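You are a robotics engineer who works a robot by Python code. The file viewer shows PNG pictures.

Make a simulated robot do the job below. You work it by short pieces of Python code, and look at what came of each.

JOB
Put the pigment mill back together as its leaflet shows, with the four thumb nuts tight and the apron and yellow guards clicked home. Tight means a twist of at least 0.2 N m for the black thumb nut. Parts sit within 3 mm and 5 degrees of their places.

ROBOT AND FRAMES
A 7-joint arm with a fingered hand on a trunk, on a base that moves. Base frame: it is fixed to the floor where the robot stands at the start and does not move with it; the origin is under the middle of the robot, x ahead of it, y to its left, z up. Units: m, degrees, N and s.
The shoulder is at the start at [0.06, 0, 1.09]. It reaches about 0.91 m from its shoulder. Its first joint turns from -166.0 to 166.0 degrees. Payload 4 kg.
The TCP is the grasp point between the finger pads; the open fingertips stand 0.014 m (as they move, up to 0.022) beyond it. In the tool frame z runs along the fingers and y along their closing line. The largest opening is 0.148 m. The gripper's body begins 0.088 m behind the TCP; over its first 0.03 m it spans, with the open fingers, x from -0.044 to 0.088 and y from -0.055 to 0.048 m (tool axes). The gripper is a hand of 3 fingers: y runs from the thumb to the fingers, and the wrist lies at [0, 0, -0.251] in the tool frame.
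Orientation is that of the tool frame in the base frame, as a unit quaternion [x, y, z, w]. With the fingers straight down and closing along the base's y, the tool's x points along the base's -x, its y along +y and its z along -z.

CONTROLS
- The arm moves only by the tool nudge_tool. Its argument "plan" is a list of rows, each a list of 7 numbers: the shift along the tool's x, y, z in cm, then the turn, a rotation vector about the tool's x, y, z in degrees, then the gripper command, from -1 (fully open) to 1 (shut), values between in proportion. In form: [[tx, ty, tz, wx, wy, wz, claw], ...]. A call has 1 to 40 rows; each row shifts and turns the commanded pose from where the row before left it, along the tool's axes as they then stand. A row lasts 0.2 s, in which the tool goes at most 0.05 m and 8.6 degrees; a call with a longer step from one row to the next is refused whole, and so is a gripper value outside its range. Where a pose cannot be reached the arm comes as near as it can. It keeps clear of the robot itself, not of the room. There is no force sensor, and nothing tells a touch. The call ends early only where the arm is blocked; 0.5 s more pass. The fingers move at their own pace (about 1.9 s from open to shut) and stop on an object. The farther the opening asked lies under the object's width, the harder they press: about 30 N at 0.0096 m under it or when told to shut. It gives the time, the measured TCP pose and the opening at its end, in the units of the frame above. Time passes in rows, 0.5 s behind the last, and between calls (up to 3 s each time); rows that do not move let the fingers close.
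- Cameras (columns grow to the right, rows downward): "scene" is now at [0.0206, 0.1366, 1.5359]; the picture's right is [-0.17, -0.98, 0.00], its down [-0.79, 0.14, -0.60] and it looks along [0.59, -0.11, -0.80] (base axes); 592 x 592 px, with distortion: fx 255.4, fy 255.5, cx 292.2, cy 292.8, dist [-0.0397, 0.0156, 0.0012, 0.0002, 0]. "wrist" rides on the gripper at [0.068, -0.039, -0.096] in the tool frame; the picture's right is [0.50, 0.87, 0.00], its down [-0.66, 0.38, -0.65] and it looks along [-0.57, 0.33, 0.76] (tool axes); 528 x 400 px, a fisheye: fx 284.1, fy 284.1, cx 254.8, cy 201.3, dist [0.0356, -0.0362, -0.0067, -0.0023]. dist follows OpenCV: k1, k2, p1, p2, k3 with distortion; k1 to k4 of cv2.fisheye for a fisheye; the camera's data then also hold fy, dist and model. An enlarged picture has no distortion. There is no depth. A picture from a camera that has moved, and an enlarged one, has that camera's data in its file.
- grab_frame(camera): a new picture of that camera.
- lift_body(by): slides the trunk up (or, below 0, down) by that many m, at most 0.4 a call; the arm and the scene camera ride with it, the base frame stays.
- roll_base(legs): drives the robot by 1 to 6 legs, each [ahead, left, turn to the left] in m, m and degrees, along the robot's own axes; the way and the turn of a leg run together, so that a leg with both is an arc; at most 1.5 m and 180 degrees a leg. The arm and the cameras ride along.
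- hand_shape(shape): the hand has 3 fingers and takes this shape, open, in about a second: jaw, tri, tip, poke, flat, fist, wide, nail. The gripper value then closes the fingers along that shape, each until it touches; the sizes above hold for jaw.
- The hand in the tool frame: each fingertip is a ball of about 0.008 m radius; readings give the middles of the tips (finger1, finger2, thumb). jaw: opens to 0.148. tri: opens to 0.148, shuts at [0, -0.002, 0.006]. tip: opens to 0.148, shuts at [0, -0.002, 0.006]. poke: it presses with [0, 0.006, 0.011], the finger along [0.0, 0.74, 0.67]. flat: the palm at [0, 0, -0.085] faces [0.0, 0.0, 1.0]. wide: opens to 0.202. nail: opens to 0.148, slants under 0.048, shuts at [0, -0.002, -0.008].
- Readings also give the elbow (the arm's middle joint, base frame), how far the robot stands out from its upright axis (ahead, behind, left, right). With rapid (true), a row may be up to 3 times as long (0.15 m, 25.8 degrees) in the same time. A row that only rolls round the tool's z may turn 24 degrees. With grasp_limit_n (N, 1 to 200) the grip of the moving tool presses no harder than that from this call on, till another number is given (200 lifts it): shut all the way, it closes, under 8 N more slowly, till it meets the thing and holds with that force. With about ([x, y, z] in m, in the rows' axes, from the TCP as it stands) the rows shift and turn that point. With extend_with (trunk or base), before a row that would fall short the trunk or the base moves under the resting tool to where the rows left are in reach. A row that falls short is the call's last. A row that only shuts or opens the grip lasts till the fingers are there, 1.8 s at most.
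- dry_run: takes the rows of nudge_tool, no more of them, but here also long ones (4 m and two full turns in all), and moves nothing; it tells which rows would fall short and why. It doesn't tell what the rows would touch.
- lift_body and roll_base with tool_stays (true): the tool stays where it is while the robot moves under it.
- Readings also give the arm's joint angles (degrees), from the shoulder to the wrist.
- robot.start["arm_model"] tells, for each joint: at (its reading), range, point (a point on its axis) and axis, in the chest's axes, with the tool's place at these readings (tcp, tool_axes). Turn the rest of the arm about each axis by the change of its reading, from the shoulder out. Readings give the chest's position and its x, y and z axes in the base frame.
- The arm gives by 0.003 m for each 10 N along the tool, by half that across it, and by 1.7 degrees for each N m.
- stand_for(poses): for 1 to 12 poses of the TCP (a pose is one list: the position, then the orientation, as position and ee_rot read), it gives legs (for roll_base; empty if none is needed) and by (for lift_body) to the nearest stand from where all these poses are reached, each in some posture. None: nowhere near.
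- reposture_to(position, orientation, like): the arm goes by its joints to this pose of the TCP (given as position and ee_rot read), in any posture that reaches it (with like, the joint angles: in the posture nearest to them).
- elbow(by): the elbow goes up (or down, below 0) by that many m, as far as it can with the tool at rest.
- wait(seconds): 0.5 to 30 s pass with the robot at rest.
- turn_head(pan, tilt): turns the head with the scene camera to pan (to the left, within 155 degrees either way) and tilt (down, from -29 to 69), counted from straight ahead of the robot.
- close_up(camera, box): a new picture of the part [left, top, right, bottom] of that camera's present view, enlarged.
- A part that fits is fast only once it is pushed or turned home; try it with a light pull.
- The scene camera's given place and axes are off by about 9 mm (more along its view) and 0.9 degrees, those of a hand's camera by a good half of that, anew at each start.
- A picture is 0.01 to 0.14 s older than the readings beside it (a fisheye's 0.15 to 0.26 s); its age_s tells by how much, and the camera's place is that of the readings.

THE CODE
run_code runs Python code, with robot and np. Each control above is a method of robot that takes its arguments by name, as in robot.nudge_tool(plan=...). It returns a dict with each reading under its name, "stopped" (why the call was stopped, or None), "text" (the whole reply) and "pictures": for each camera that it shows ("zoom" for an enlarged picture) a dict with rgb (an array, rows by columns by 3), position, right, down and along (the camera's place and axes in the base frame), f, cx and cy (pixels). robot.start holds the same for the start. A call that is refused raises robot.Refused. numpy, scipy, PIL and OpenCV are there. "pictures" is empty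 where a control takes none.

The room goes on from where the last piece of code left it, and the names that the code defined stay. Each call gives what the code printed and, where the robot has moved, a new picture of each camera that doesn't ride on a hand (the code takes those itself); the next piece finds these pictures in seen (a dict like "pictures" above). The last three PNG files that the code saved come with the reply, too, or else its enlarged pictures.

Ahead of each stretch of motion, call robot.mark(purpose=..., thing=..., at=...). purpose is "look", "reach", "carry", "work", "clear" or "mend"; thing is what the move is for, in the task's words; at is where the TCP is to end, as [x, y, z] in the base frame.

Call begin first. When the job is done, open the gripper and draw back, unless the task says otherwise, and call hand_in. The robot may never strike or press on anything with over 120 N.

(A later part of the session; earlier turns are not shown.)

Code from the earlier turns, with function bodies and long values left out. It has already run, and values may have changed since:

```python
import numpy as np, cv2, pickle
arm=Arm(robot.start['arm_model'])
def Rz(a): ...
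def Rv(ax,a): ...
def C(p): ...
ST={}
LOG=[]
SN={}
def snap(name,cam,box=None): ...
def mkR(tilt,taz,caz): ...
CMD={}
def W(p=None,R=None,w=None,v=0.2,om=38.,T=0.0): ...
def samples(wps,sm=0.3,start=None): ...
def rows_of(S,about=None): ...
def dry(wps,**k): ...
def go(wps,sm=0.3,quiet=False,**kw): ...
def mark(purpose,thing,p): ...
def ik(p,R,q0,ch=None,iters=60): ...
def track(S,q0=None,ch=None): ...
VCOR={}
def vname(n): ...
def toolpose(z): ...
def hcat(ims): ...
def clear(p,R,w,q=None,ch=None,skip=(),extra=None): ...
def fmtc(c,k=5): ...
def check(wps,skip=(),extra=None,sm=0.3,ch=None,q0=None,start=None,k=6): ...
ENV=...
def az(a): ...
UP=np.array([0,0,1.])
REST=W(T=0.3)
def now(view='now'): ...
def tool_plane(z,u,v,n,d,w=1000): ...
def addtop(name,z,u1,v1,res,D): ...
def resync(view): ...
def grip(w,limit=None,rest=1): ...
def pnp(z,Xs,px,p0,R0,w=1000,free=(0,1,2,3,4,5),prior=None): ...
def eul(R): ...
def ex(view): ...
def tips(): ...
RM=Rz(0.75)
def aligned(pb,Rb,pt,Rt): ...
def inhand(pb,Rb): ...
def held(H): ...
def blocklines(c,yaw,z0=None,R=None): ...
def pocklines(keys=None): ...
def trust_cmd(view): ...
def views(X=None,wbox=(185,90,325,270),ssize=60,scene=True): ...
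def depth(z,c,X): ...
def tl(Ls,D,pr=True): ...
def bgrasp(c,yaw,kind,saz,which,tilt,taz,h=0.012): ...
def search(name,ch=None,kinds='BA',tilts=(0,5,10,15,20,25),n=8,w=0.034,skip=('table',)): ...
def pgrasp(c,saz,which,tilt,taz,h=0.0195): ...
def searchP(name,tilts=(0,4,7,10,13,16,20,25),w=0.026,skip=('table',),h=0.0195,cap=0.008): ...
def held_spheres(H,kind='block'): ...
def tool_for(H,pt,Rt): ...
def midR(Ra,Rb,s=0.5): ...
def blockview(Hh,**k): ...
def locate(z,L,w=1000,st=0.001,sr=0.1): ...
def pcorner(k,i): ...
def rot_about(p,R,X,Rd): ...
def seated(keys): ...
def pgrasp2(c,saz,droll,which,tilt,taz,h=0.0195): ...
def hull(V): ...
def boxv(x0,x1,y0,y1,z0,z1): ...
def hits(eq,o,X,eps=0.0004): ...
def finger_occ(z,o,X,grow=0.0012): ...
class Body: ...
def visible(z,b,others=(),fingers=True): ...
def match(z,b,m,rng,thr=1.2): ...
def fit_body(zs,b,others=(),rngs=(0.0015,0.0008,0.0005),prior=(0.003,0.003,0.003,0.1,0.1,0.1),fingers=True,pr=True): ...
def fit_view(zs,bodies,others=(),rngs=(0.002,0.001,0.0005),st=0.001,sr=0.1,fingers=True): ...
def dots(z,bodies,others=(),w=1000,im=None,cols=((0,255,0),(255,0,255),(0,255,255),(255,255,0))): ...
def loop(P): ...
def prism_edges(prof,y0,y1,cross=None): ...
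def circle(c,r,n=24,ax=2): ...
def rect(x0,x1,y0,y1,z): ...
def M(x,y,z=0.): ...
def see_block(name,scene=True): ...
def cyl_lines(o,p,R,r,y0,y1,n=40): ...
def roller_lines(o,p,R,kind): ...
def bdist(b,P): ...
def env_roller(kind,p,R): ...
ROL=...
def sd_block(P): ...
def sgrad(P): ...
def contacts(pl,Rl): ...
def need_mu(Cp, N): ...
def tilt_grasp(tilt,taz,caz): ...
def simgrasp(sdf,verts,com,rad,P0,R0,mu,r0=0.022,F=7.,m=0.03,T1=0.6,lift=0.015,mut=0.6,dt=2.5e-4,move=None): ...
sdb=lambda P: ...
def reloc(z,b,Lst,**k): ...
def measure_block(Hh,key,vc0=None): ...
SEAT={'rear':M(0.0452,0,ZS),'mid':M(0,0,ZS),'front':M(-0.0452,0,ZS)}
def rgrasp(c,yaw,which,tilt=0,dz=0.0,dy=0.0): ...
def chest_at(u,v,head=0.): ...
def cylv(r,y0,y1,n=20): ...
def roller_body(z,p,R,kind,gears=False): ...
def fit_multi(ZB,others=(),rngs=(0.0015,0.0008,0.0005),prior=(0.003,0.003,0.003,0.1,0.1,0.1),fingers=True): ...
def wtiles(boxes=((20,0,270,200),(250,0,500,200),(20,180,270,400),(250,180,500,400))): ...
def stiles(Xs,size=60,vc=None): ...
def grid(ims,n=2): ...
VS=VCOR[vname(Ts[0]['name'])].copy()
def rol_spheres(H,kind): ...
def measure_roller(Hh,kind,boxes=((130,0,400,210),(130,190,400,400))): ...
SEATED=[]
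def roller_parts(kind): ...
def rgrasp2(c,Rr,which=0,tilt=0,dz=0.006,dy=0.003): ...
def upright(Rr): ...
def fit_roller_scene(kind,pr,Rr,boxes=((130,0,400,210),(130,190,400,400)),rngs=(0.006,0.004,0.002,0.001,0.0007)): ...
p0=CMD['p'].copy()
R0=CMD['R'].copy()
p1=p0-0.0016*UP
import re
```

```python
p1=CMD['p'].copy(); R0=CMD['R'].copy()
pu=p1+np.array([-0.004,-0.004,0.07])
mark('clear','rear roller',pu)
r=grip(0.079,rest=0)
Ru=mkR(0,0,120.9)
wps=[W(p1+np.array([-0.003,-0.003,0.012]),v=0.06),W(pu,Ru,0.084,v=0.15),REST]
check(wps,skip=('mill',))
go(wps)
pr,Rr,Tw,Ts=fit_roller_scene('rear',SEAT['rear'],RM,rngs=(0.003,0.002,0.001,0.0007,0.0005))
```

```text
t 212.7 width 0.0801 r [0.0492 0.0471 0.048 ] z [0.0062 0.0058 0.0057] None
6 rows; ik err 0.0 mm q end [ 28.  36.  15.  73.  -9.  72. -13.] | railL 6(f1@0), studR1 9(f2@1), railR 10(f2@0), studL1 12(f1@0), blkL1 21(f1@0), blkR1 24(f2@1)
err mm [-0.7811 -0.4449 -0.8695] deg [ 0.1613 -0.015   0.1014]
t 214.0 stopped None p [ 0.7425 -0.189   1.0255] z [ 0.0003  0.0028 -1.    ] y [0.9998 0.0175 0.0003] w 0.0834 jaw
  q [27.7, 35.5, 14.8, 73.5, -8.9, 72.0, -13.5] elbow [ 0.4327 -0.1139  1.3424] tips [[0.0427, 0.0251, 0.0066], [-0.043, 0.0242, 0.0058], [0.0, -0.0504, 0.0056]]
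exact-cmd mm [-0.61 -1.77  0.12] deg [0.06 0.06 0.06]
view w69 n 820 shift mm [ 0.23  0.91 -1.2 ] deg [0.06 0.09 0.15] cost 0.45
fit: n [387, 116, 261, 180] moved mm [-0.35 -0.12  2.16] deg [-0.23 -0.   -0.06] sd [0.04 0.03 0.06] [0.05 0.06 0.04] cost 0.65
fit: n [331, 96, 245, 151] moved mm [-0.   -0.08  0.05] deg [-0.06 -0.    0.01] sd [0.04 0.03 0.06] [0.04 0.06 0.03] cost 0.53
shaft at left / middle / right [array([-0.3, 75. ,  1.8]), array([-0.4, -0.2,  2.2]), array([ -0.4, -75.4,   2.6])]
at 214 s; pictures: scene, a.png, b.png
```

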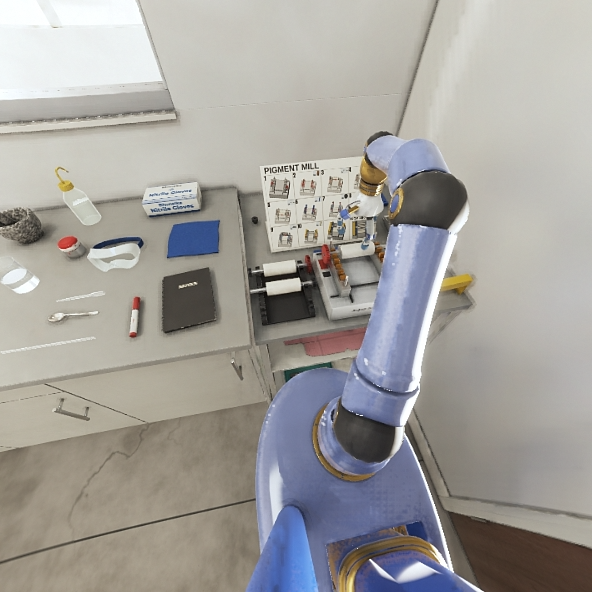

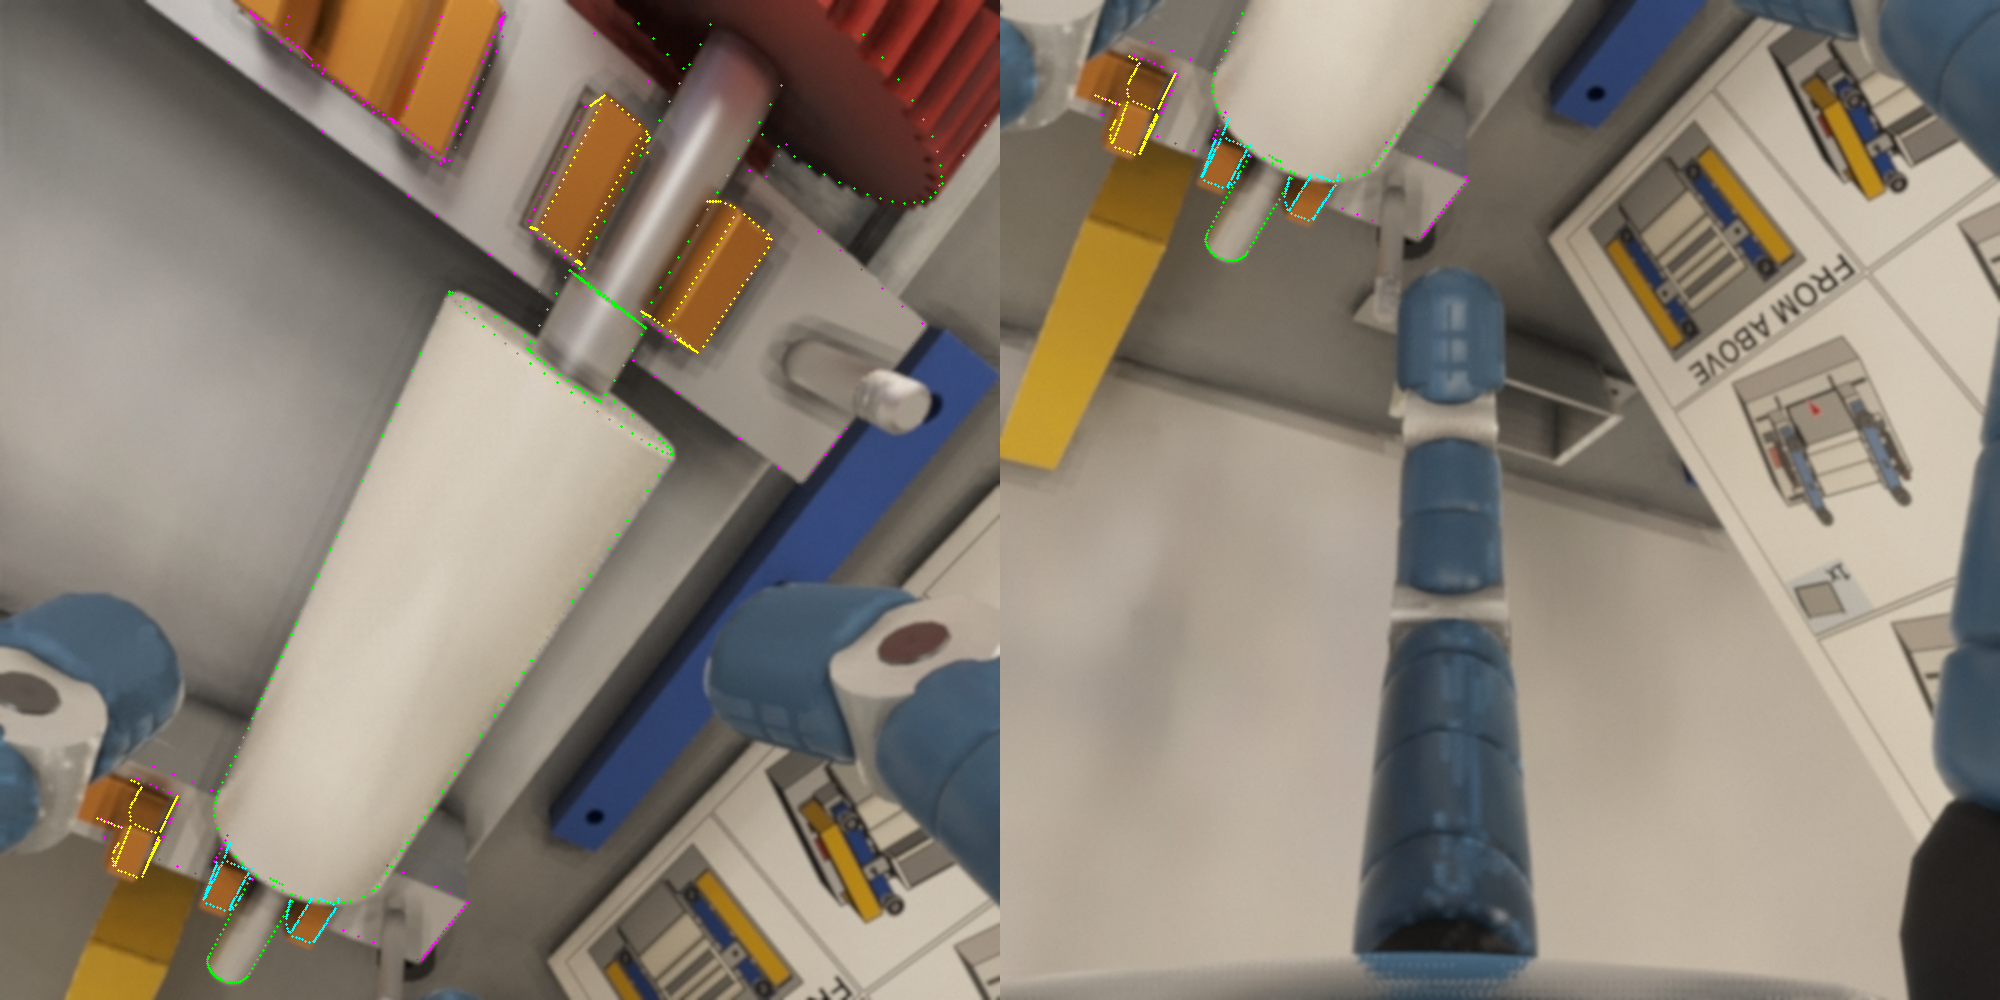

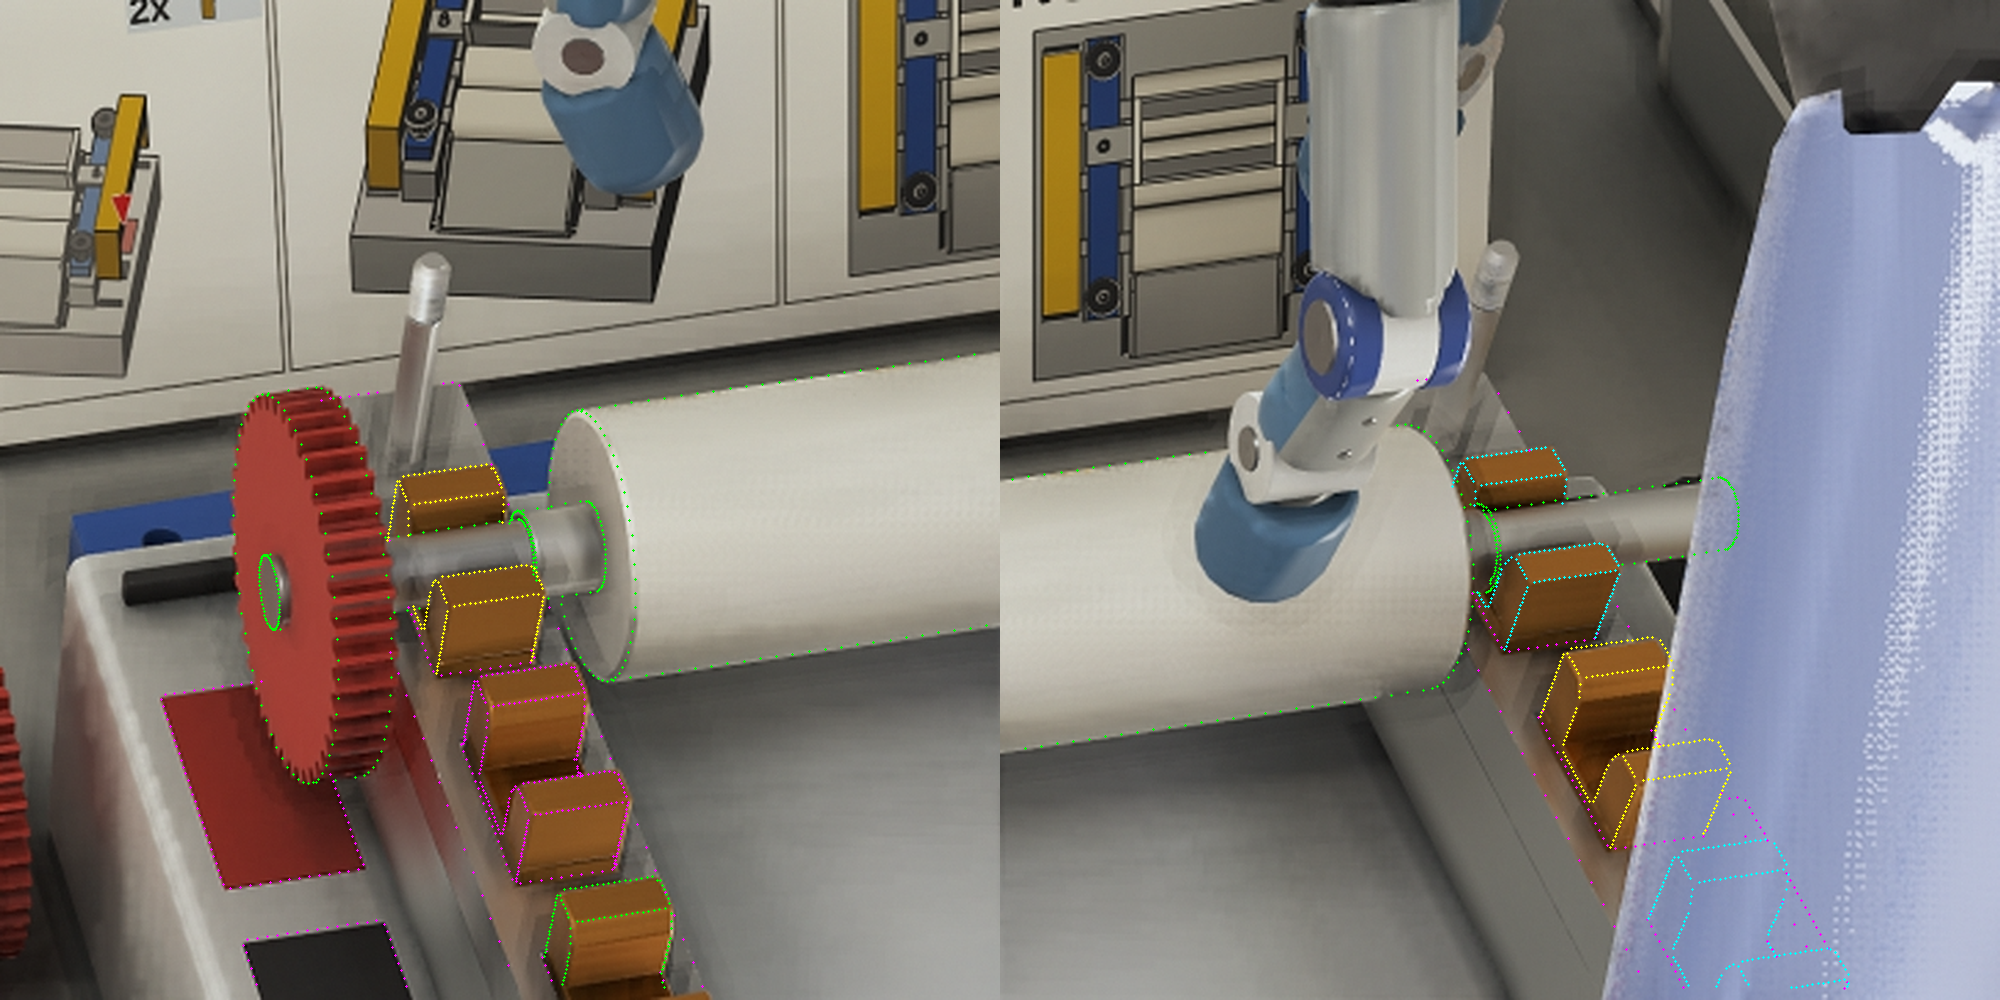

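```python
for k in SEAT: SEAT[k]=SEAT[k]+0.0022*UP
ROL['rear']=(SEAT['rear'].copy(),RM); SEATED.append('rear'); env_roller('rear',*ROL['rear'])
c,Rr=ROL['mid']
pg,Rg=rgrasp2(c,Rr,0,0,dz=0.005,dy=0.0); print(pg,Rg, 'ball z',(pg+Rg@np.array([0,0,0.006]))[2]-c[2])
# roller in the hand
Hm=(Rg.T@(c-pg),Rg.T@Rr); print(Hm)
for tilt in (40,45,50,55):
  for h in (0,0.004):
    Rt=RM@Rv([0,1,0],-tilt); p,R=tool_for(Hm,SEAT['mid']+h*UP,Rt)
    q,e=ik(p,R,ST['joint angles'])
    print(tilt,h,'z',R[:,2].round(2),'q',q.round(0),round(e,4),fmtc(clear(p,R,0.056,q,skip=('rol_mid',)),6)); print('      open',fmtc(clear(p,R,0.078,q,skip=('rol_mid',)),6))
```

```text
[0.772  0.0599 0.8915] [[-0.0157  0.9999  0.    ]
 [ 0.9999  0.0157  0.    ]
 [ 0.      0.     -1.    ]] ball z -0.007000000000000006
(array([-0.    , -0.0092, -0.001 ]), array([[ 0.,  1.,  0.],
       [ 1., -0.,  0.],
       [ 0.,  0., -1.]]))
40 0 z [ 0.64  0.01 -0.77] q [ 75.  24.  52. 127.  24.   2. -55.] 0.0 rol_rear0 -7(f1), studL3 5(cam), rol_rear1 8(f1), mill 15(th), blkL2 26(f1), blkR2 26(f2)
      open rol_rear0 -8(f2), studL3 5(cam), rol_rear1 7(f2), mill 8(th), blkR1 20(f2), blkL1 20(f1)
40 0.004 z [ 0.64  0.01 -0.77] q [ 75.  24.  52. 127.  25.   3. -56.] 0.0 rol_rear0 -4(f1), studL3 9(cam), rol_rear1 11(f1), mill 19(th), blkL2 28(f1), blkR2 28(f2)
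      open rol_rear0 -5(f2), studL3 9(cam), rol_rear1 10(f2), mill 12(th), blkR1 22(f2), blkL1 22(f1)
45 0 z [ 0.71  0.01 -0.71] q [ 84.  30.  62. 131.  22.  -6. -59.] 0.0 rol_rear0 -4(f1), studL3 -0(cam), rol_rear1 11(f1), mill 14(th), blkL2 27(f1), blkR2 27(f2)
      open rol_rear0 -5(f2), studL3 -0(cam), mill 6(th), rol_rear1 10(f2), blkR1 21(f2), blkL1 21(f1)
45 0.004 z [ 0.71  0.01 -0.71] q [ 85.  30.  63. 131.  24.  -5. -60.] 0.0 rol_rear0 -2(f1), studL3 3(cam), rol_rear1 13(f1), mill 18(th), blkL2 29(f1), blkR2 29(f2)
      open rol_rear0 -2(f2), studL3 3(cam), mill 10(th), rol_rear1 13(f2), blkR1 23(f2), blkL1 23(f1)
50 0 z [ 0.77  0.01 -0.64] q [ 90.  37.  68. 134.  18. -13. -60.] 0.0 studL3 -2(cam), rol_rear0 -2(f2), mill 13(th), rol_rear1 13(f2), blkL2 28(f1), blkR2 28(f2)
      open studL3 -2(cam), rol_rear0 -2(f1), mill 4(th), rol_rear1 13(f1), blkR1 22(f2), blkL1 22(f1)
50 0.004 z [ 0.77  0.01 -0.64] q [ 91.  37.  69. 134.  20. -12. -61.] 0.0 studL3 -0(cam), rol_rear0 0(f2), rol_rear1 15(f2), mill 17(th), blkL2 30(f1), blkR2 30(f2)
      open studL3 -0(cam), rol_rear0 1(f1), mill 8(th), rol_rear1 16(f1), blkR1 24(f2), blkL1 25(f1)
55 0 z [ 0.82  0.01 -0.57] q [ 94.  44.  71. 136.  13. -20. -61.] 0.0 studL3 -1(cam), rol_rear0 0(f1), mill 12(th), rol_rear1 15(f1), railL 21(cam), blkL2 28(f1)
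      open studL3 -1(cam), rol_rear0 1(f1), mill 3(th), rol_rear1 16(f1), railL 21(cam), blkR1 24(f2)
55 0.004 z [ 0.82  0.01 -0.57] q [ 95.  44.  72. 136.  14. -19. -62.] 0.0 studL3 -1(cam), rol_rear0 3(f1), mill 16(th), rol_rear1 18(f1), railL 25(cam), blkL2 31(f1)
      open studL3 -1(cam), rol_rear0 4(f1), mill 7(th), rol_rear1 19(f1), railL 25(cam), blkR1 26(f2)
at 214 s; pictures: none, as the robot has not moved
```

```python
print(arm.rng)
for kind in ('mid','front'):
  c,Rr=ROL[kind]
  for which in (1,2):
    pg,Rg=rgrasp2(c,Rr,which,0,dz=0.005,dy=0.0); Hm=(Rg.T@(c-pg),Rg.T@Rr)
    S=samples([W(pg+0.12*UP,Rg,0.08),W(pg)]); q=track(S)[-1][0]
    print(kind,which,'pick q',q.round(0),fmtc(clear(pg,Rg,0.08,q),6))
    for tilt in (45,52):
        Rt=RM@Rv([0,1,0],-tilt); p,R=tool_for(Hm,SEAT[kind]+0.001*UP,Rt)
        S=samples([W(pg+0.13*UP),W(p+0.06*UP,R),W(p)],start=(pg,Rg,0.05)); T=track(S,q); q2,e=T[-1]
        print('   ',tilt,'q',q2.round(0),round(max(e for _,e in T),4),fmtc(clear(p,R,0.056,q2,skip=('rol_'+kind,)),6)); print('      open',fmtc(clear(p,R,0.076,q2,skip=('rol_'+kind,)),6))
```

```text
[[-164.  164.]
 [ -84.  118.]
 [-147.  147.]
 [   2.  147.]
 [-164.  164.]
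 [-115.  115.]
 [-172.  172.]]
mid 1 pick q [ 14.  51.  37.  80. -33.  60. -92.] rol_mid0 4(th), rol_front0 6(f1), rack1 15(f2), rack-1 15(th), rol_mid1 19(th), rol_front1 21(f1)
    45 q [  81.   28.   58.  131.  -10.   -5. -145.] 0.0 rol_rear0 -4(f2), studR3 1(cam), rol_rear1 11(f2), mill 15(f1), blkL2 28(f2), blkR2 28(th)
      open rol_rear0 -4(th), studR3 1(cam), mill 8(f1), rol_rear1 11(th), blkR1 22(th), blkL1 22(f2)
    52 q [  86.   32.   61.  135.  -14.  -15. -146.] 0.0 studR3 -2(cam), rol_rear0 -1(f2), mill 13(f1), rol_rear1 14(f2), railR 27(cam), blkL2 29(f2)
      open studR3 -2(cam), rol_rear0 -0(f2), mill 5(f1), rol_rear1 15(f2), blkR1 24(th), blkL1 24(f2)
mid 2 pick q [-12.  45.  -6.  80.   5.  55. 124.] rol_mid0 4(f1), rol_front0 6(f2), rack1 15(th), rack-1 15(f1), rol_mid1 19(f1), rol_front1 21(f2)
    45 q [ 41.  17.  12. 131. 109.  20. -16.] 0.0 rol_rear0 -4(th), rol_rear1 11(th), mill 15(f2), blkL2 28(th), blkR2 28(f1), blkR1 29(f1)
      open rol_rear0 -4(f1), mill 8(f2), rol_rear1 11(f1), blkR1 22(f1), blkL1 22(th), blkL2 24(th)
    52 q [ 43.  18.  11. 135. 127.  29. -35.] 0.0 rol_rear0 -1(th), mill 13(f2), rol_rear1 14(th), blkL2 29(th), blkR2 29(f1), blkR1 30(f1)
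      open rol_rear0 -0(f1), mill 5(f2), rol_rear1 15(f1), blkR1 24(f1), blkL1 24(th), blkL2 25(th)
front 1 pick q [ 19.  40.  38. 102. -31.  50. -87.] rol_front0 4(th), rol_mid0 14(f2), rack1 14(f2), rack-1 14(th), rol_front1 19(th), table 27(f1)
    45 q [  98.   30.   72.  138.   12.   -6. -172.] 0.0 mill 15(f1), blkL3 28(f2), blkR3 28(th), blkR2 29(th), blkL2 29(f2), railL 30(f2)
      open mill 8(f1), blkR2 22(th), blkL2 22(f2), blkL3 24(f2), blkR3 24(th), railL 27(f2)
    52 q [ 103.   38.   75.  142.    5.  -15. -172.] 0.0035 mill 13(f1), studR3 28(th), studL3 28(f2), blkL3 29(f2), blkR3 29(th), blkR2 31(th)
      open mill 5(f1), blkL2 24(f2), blkR2 24(th), blkL3 25(f2), blkR3 25(th), studR3 28(th)
front 2 pick q [-12.  34.  -3. 102.   2.  45. 127.] rol_front0 4(f1), rol_mid0 14(th), rack1 14(th), rack-1 14(f1), rol_front1 19(f1), table 27(f1)
    45 q [ 22.  12. -14. 138. 108.  29. -15.] 0.0 mill 15(f2), blkL3 28(th), blkR3 28(f1), blkR2 29(f1), blkL2 29(th), railL 30(th)
      open mill 8(f2), blkR2 22(f1), blkL2 22(th), blkL3 24(th), blkR3 24(f1), railL 27(th)
    52 q [ 19.  14. -20. 142. 120.  39. -30.] 0.0 mill 13(f2), studR3 28(f1), studL3 28(th), blkL3 29(th), blkR3 29(f1), blkR2 31(f1)
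      open mill 5(f2), blkL2 24(th), blkR2 24(f1), blkL3 25(th), blkR3 25(f1), studR3 28(f1)
at 214 s; pictures: none, as the robot has not moved
```

```python
c,Rr=ROL['mid']; pg,Rg=rgrasp2(c,Rr,2,0,dz=0.005,dy=0.0); Hm=(Rg.T@(c-pg),Rg.T@Rr); print(pg,Hm)
Rt=RM@Rv([0,1,0],-52); pp,Rp=tool_for(Hm,SEAT['mid']+0.001*UP,Rt)
wpsA=[W(np.array([0.768,0.035,1.025]),midR(CMD['R'],Rg,0.8),0.08,om=42),W(pg+0.045*UP,Rg,v=0.12),REST]
check(wpsA); dry(wpsA)
def longdry(poses):
    S=[(CMD['p'],CMD['R'],CMD['w'])]+[(p,R,CMD['w']) for p,R in poses]
    r=robot.dry_run(plan=rows_of(S)); print(r['text']); return r
longdry([(np.array([0.768,0.035,1.025]),midR(CMD['R'],Rg,0.8)),(pg+0.045*UP,Rg),(pg,Rg),(pg+0.15*UP,Rg),(pp+0.06*UP,Rp),(pp,Rp)]);
```

```text
[0.772  0.0599 0.8915] (array([-0.008 ,  0.0046, -0.001 ]), array([[ 0.866, -0.5  ,  0.   ],
       [-0.5  , -0.866,  0.   ],
       [ 0.   ,  0.   , -1.   ]]))
19 rows; ik err 0.0 mm q end [-12.  42.  -6.  78.   5.  60. 124.] | rol_rear2 15(f2@8), studL1 17(f1@2), rol_mid0 21(f1@18), rol_rear0 26(f2@6), rol_front0 26(f2@18), studR1 28(f2@0)
19 rows: every row is in reach
fingertips at the last pose, as now bent (base frame): [[0.777, 0.176, 0.93], [0.695, 0.201, 0.93], [0.759, 0.26, 0.93]]
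every row is in reach
fingertips at the last pose, as now bent (base frame): [[0.746, -0.085, 0.989], [0.693, -0.053, 0.93], [0.728, 0.0, 0.989]]
at 214 s; pictures: scene
```

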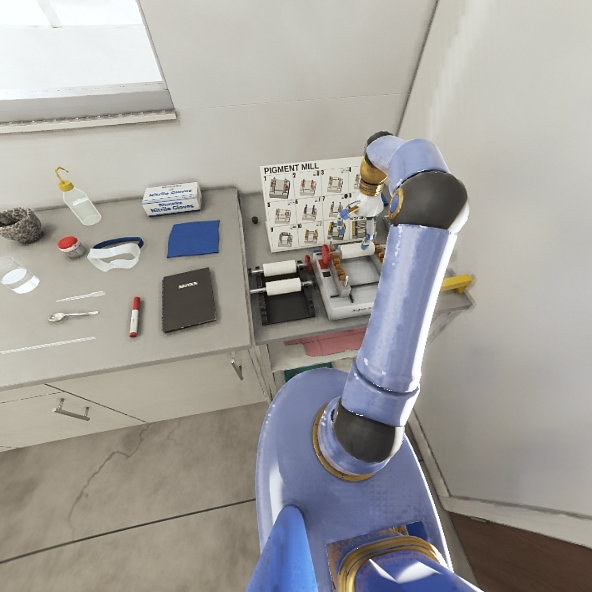

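```python
pg,Rg=rgrasp2(c,Rr,2,0,dz=0.005,dy=-0.005)
wpsA=[W(np.array([0.768,0.035,1.027]),midR(CMD['R'],Rg,0.8),0.08,om=42),W(pg+0.042*UP,Rg,v=0.12),REST]
mark('reach','middle roller',pg)
go(wpsA)
Tw=wtiles(((20,0,270,200),(250,0,500,200),(20,180,270,400),(250,180,500,400)))
Ts=stiles([c+[0,0.06,0],c+[0,-0.06,0]],50,VS)
oth=[roller_body(Tw[0],*ROL['front'],'front')]
pr,Rr2=fit_multi([(z,roller_body(z,c,Rr,'mid')) for z in Tw],oth,prior=(0.003,0.003,0.003,0.01,0.001,0.03),rngs=(0.002,0.001,0.0007))
print(pr,eul(Rr2))
grid([dots(z,[roller_body(z,pr,Rr2,'mid',True),roller_body(z,*ROL['front'],'front',True)],w=800) for z in Tw]).save('a.png')
hcat([dots(z,[roller_body(z,pr,Rr2,'mid',True),roller_body(z,*ROL['front'],'front',True)],w=800) for z in Ts]).save('b.png')
```

```text
err mm [-2.2707  0.493   0.2   ] deg [0.0795 0.215  0.1077]
t 218.1 stopped None p [0.7698 0.0554 0.9337] z [-0.0038  0.0014 -1.    ] y [-0.4847 -0.8747  0.0006] w 0.0802 jaw
  q [-11.3, 41.7, -5.8, 78.9, 4.6, 59.8, 123.7] elbow [0.4733 0.0242 1.3142] tips [[0.0402, 0.024, 0.0064], [-0.0417, 0.0238, 0.0064], [-0.0004, -0.0478, 0.0065]]
exact-cmd mm [-0.26 -0.36  0.04] deg [0.12 0.18 0.12]
fit: n [8, 19, 6, 6] moved mm [-0.42  0.17 -1.52] deg [0.08 0.   0.28] sd [0.49 0.27 0.5 ] [0.56 0.06 0.63] cost 0.48
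[0.7624 0.06   0.891 ] [ 0.08 -0.    1.18]
at 218 s; pictures: scene, a.png, b.png
```

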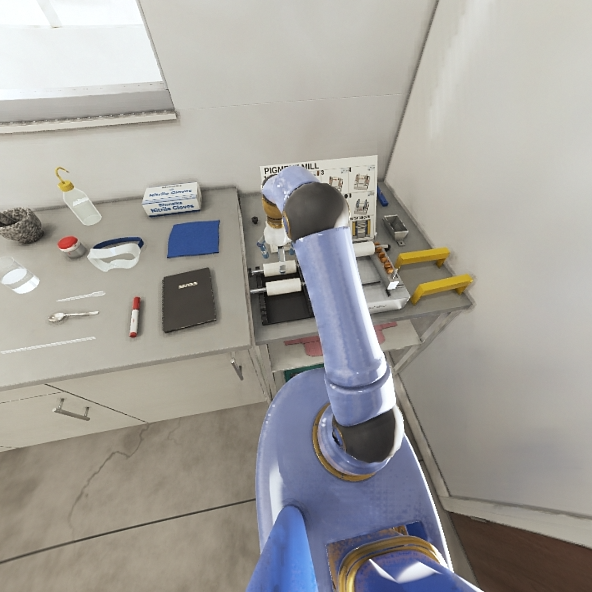

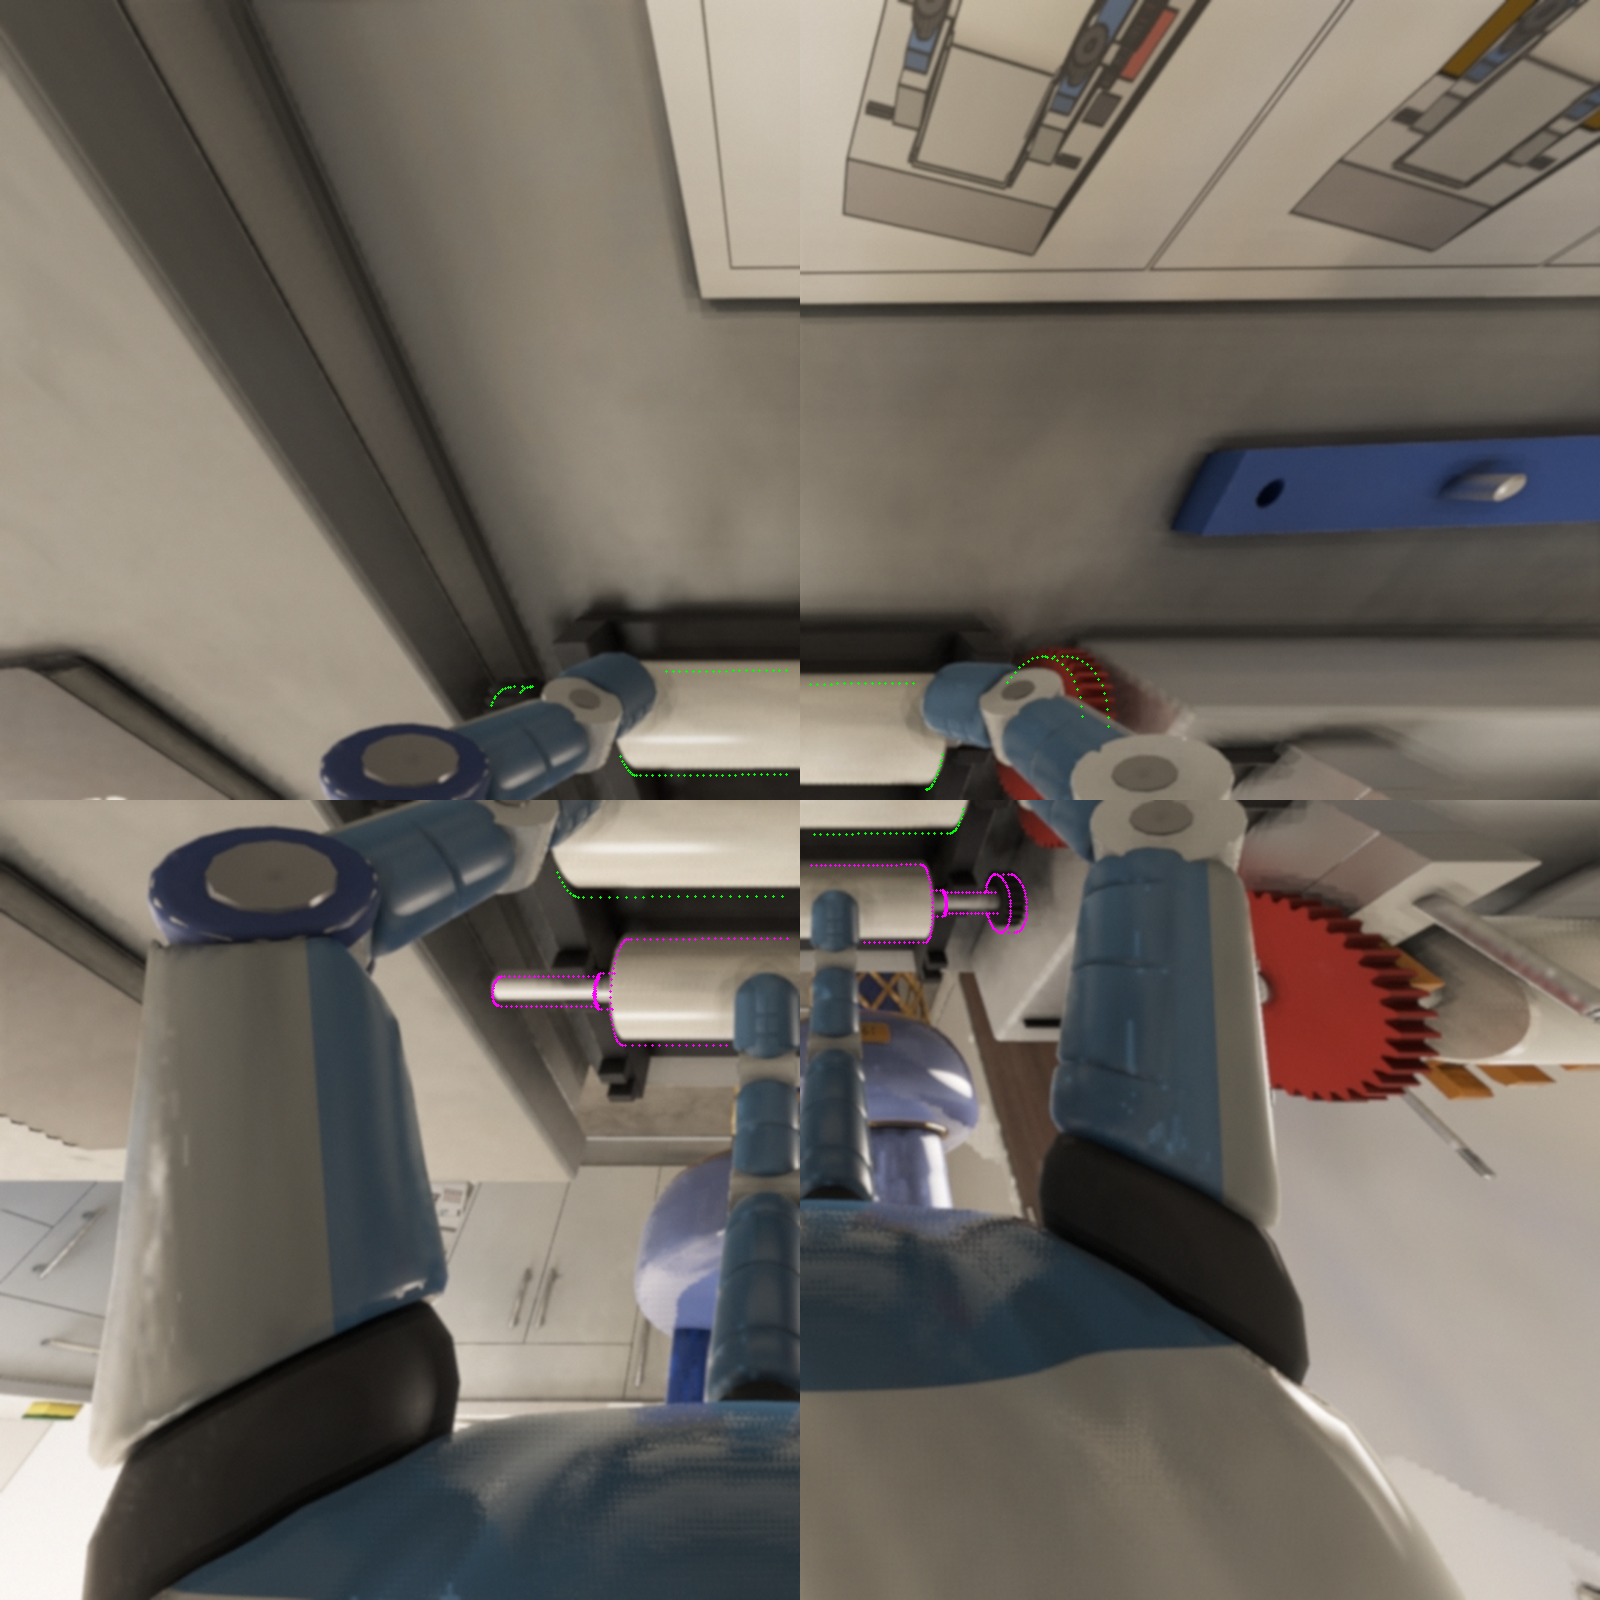

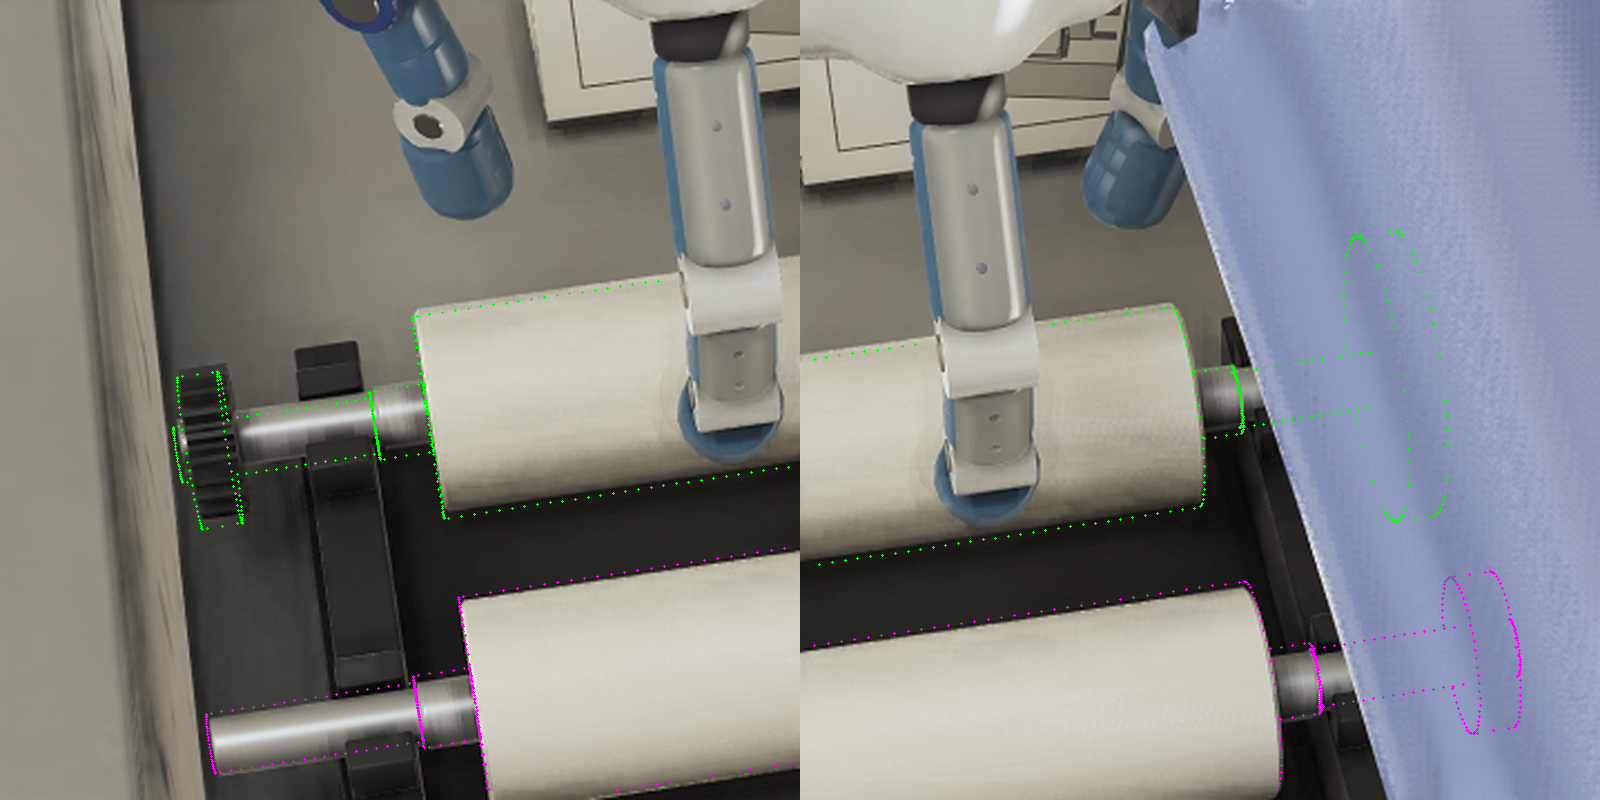

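```python
Tw=wtiles(((150,140,270,260),(240,140,360,260)))
for rg in ((0.004,0.002),(0.001,0.0007)):
    pr,Rr2=fit_multi([(z,roller_body(z,pr,Rr2,'mid')) for z in Tw+Ts],[],prior=(0.003,0.003,0.003,0.01,0.001,0.03),rngs=rg)
print(pr,eul(Rr2))
pf,Rf=ROL['front']
for rg in ((0.003,0.002),(0.001,0.0007)):
    pf,Rf=fit_multi([(z,roller_body(z,pf,Rf,'front')) for z in Tw+Ts],[],prior=(0.003,0.003,0.003,0.01,0.001,0.03),rngs=rg)
print(pf,eul(Rf))
hcat([dots(z,[roller_body(z,pr,Rr2,'mid',True),roller_body(z,pf,Rf,'front',True)],w=800) for z in Tw]).save('a.png')
```

```text
exact-cmd mm [-0.26 -0.36  0.04] deg [0.12 0.18 0.12]
fit: n [25, 31, 294, 157] moved mm [ 2.97 -0.32 -1.38] deg [-0.1  -0.   -0.42] sd [0.03 0.04 0.04] [0.05 0.06 0.05] cost 0.45
fit: n [26, 31, 281, 152] moved mm [-0.01 -0.14 -0.03] deg [0.05 0.   0.  ] sd [0.03 0.03 0.03] [0.05 0.06 0.05] cost 0.45
[0.7653 0.0595 0.8896] [ 0.03 -0.    0.77]
fit: n [107, 106, 278, 153] moved mm [ 0.54 -0.19 -2.13] deg [ 0.    0.   -0.04] sd [0.03 0.03 0.04] [0.05 0.06 0.04] cost 0.64
fit: n [83, 96, 260, 148] moved mm [-0.01 -0.01  0.02] deg [-0.03 -0.   -0.  ] sd [0.03 0.02 0.03] [0.04 0.06 0.03] cost 0.44
[0.6835 0.0584 0.8904] [-0.03  0.    0.86]
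at 218 s; pictures: a.png
```

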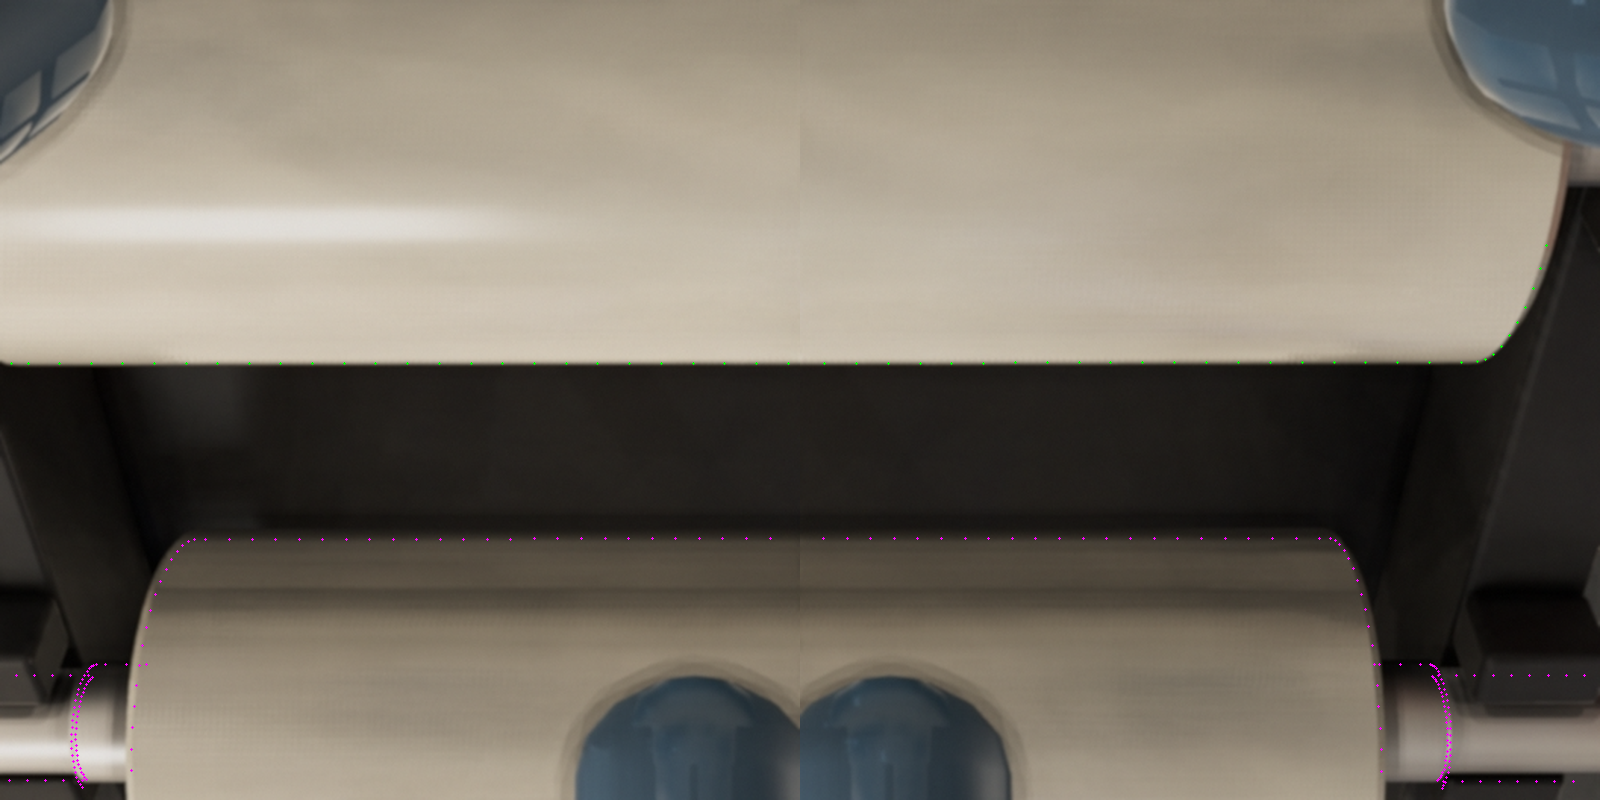

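```python
c=np.array([0.7653,0.0595,0.8900]); Rr=Rz(0.8); ROL['mid']=(c,Rr); ROL['front']=(np.array([0.6837,0.0584,0.8902]),Rz(0.85))
env_roller('mid',*ROL['mid']); env_roller('front',*ROL['front'])
pg,Rg=rgrasp2(c,Rr,2,0,dz=0.005,dy=-0.005); Hm=(Rg.T@(c-pg),Rg.T@Rr); print(pg)
wps=[W(pg+0.025*UP,Rg,v=0.08),W(pg,v=0.08)]
check(wps)
go(wps,quiet=True)
r=grip(0.048,limit=40,rest=2); print(ST['fingertips'])
```

```text
[0.7746 0.0546 0.889 ]
5 rows; ik err 0.0 mm q end [-11.  46.  -6.  80.   5.  55. 124.] | rol_mid0 4(f1@4), rol_front0 7(f2@5), rack-1 11(f1@5), rol_mid1 19(f1@4), rack1 20(th@5), rol_front1 22(f2@5)
err mm [ 0.2354 -0.2075  0.5   ] deg [0.0797 0.215  0.321 ]
t 221.6 width 0.0476 r [0.023  0.0365 0.0296] z [0.0024 0.0056 0.0046] None
[[0.0224, 0.0052, 0.0024], [-0.0305, 0.0201, 0.0056], [-0.0002, -0.0296, 0.0046]]
at 222 s; pictures: scene
```

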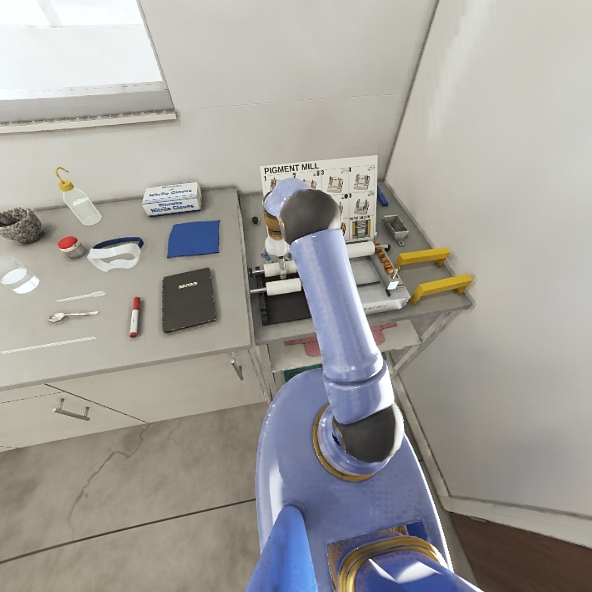

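```python
def tips_in(pr,Rr,view=None):
    p,R=toolpose(SN[view]) if view else (CMD['p'],CMD['R'])
    T=(p+np.array(ST['fingertips'])@R.T-pr)@Rr
    print('tips in roller frame mm',(1000*T).round(1).tolist(),'dist',(1000*np.hypot(T[:,0],T[:,2])).round(1),'angle',np.degrees(np.arctan2(T[:,2],np.abs(T[:,0]))).round(0))
def fit_free(kind,pr,Rr,boxes=((110,100,280,270),(230,100,400,270)),rngs=(0.005,0.003,0.002,0.001,0.0007),scene=True):
    Tw=wtiles(boxes); n=vname(Tw[0]['name']); p_,R_=now(n); VCOR[n]=np.zeros(6)
    Ts=stiles([pr+0.07*Rr[:,1],pr-0.07*Rr[:,1]],50,VS) if scene else []
    for rg in (rngs[:2],rngs[2:]):
        pr,Rr=fit_multi([(z,roller_body(z,pr,Rr,kind)) for z in Tw+Ts],[],prior=(0.005,0.005,0.005,0.1,0.001,0.1),rngs=rg); Rr=upright(Rr)
    print(pr,eul(Rr)); tips_in(pr,Rr,n)
    grid([dots(z,[roller_body(z,pr,Rr,kind,True)],w=700) for z in Tw+Ts]).save('a.png'); return pr,Rr,n
pr,Rr2,n=fit_free('mid',c,Rr)
```

```text
exact-cmd mm [ 0.21 -0.17 -1.44] deg [-0.32  0.11 -0.19]
fit: n [13, 32, 230, 113] moved mm [-2.41  1.49  0.95] deg [-0.11  0.   -0.07] sd [0.06 0.05 0.07] [0.11 0.06 0.1 ] cost 0.71
fit: n [14, 29, 180, 71] moved mm [-0.    0.02 -0.  ] deg [ 0.01 -0.   -0.  ] sd [0.06 0.05 0.06] [0.1  0.06 0.1 ] cost 0.38
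[0.7629 0.061  0.8909] [-0.11  0.    0.73]
tips in roller frame mm [[28.6, -22.4, -5.8], [-24.7, -8.8, -8.9], [26.5, 19.0, -8.1]] dist [29.1 26.2 27.7] angle [-11. -20. -17.]
at 222 s; pictures: a.png
```

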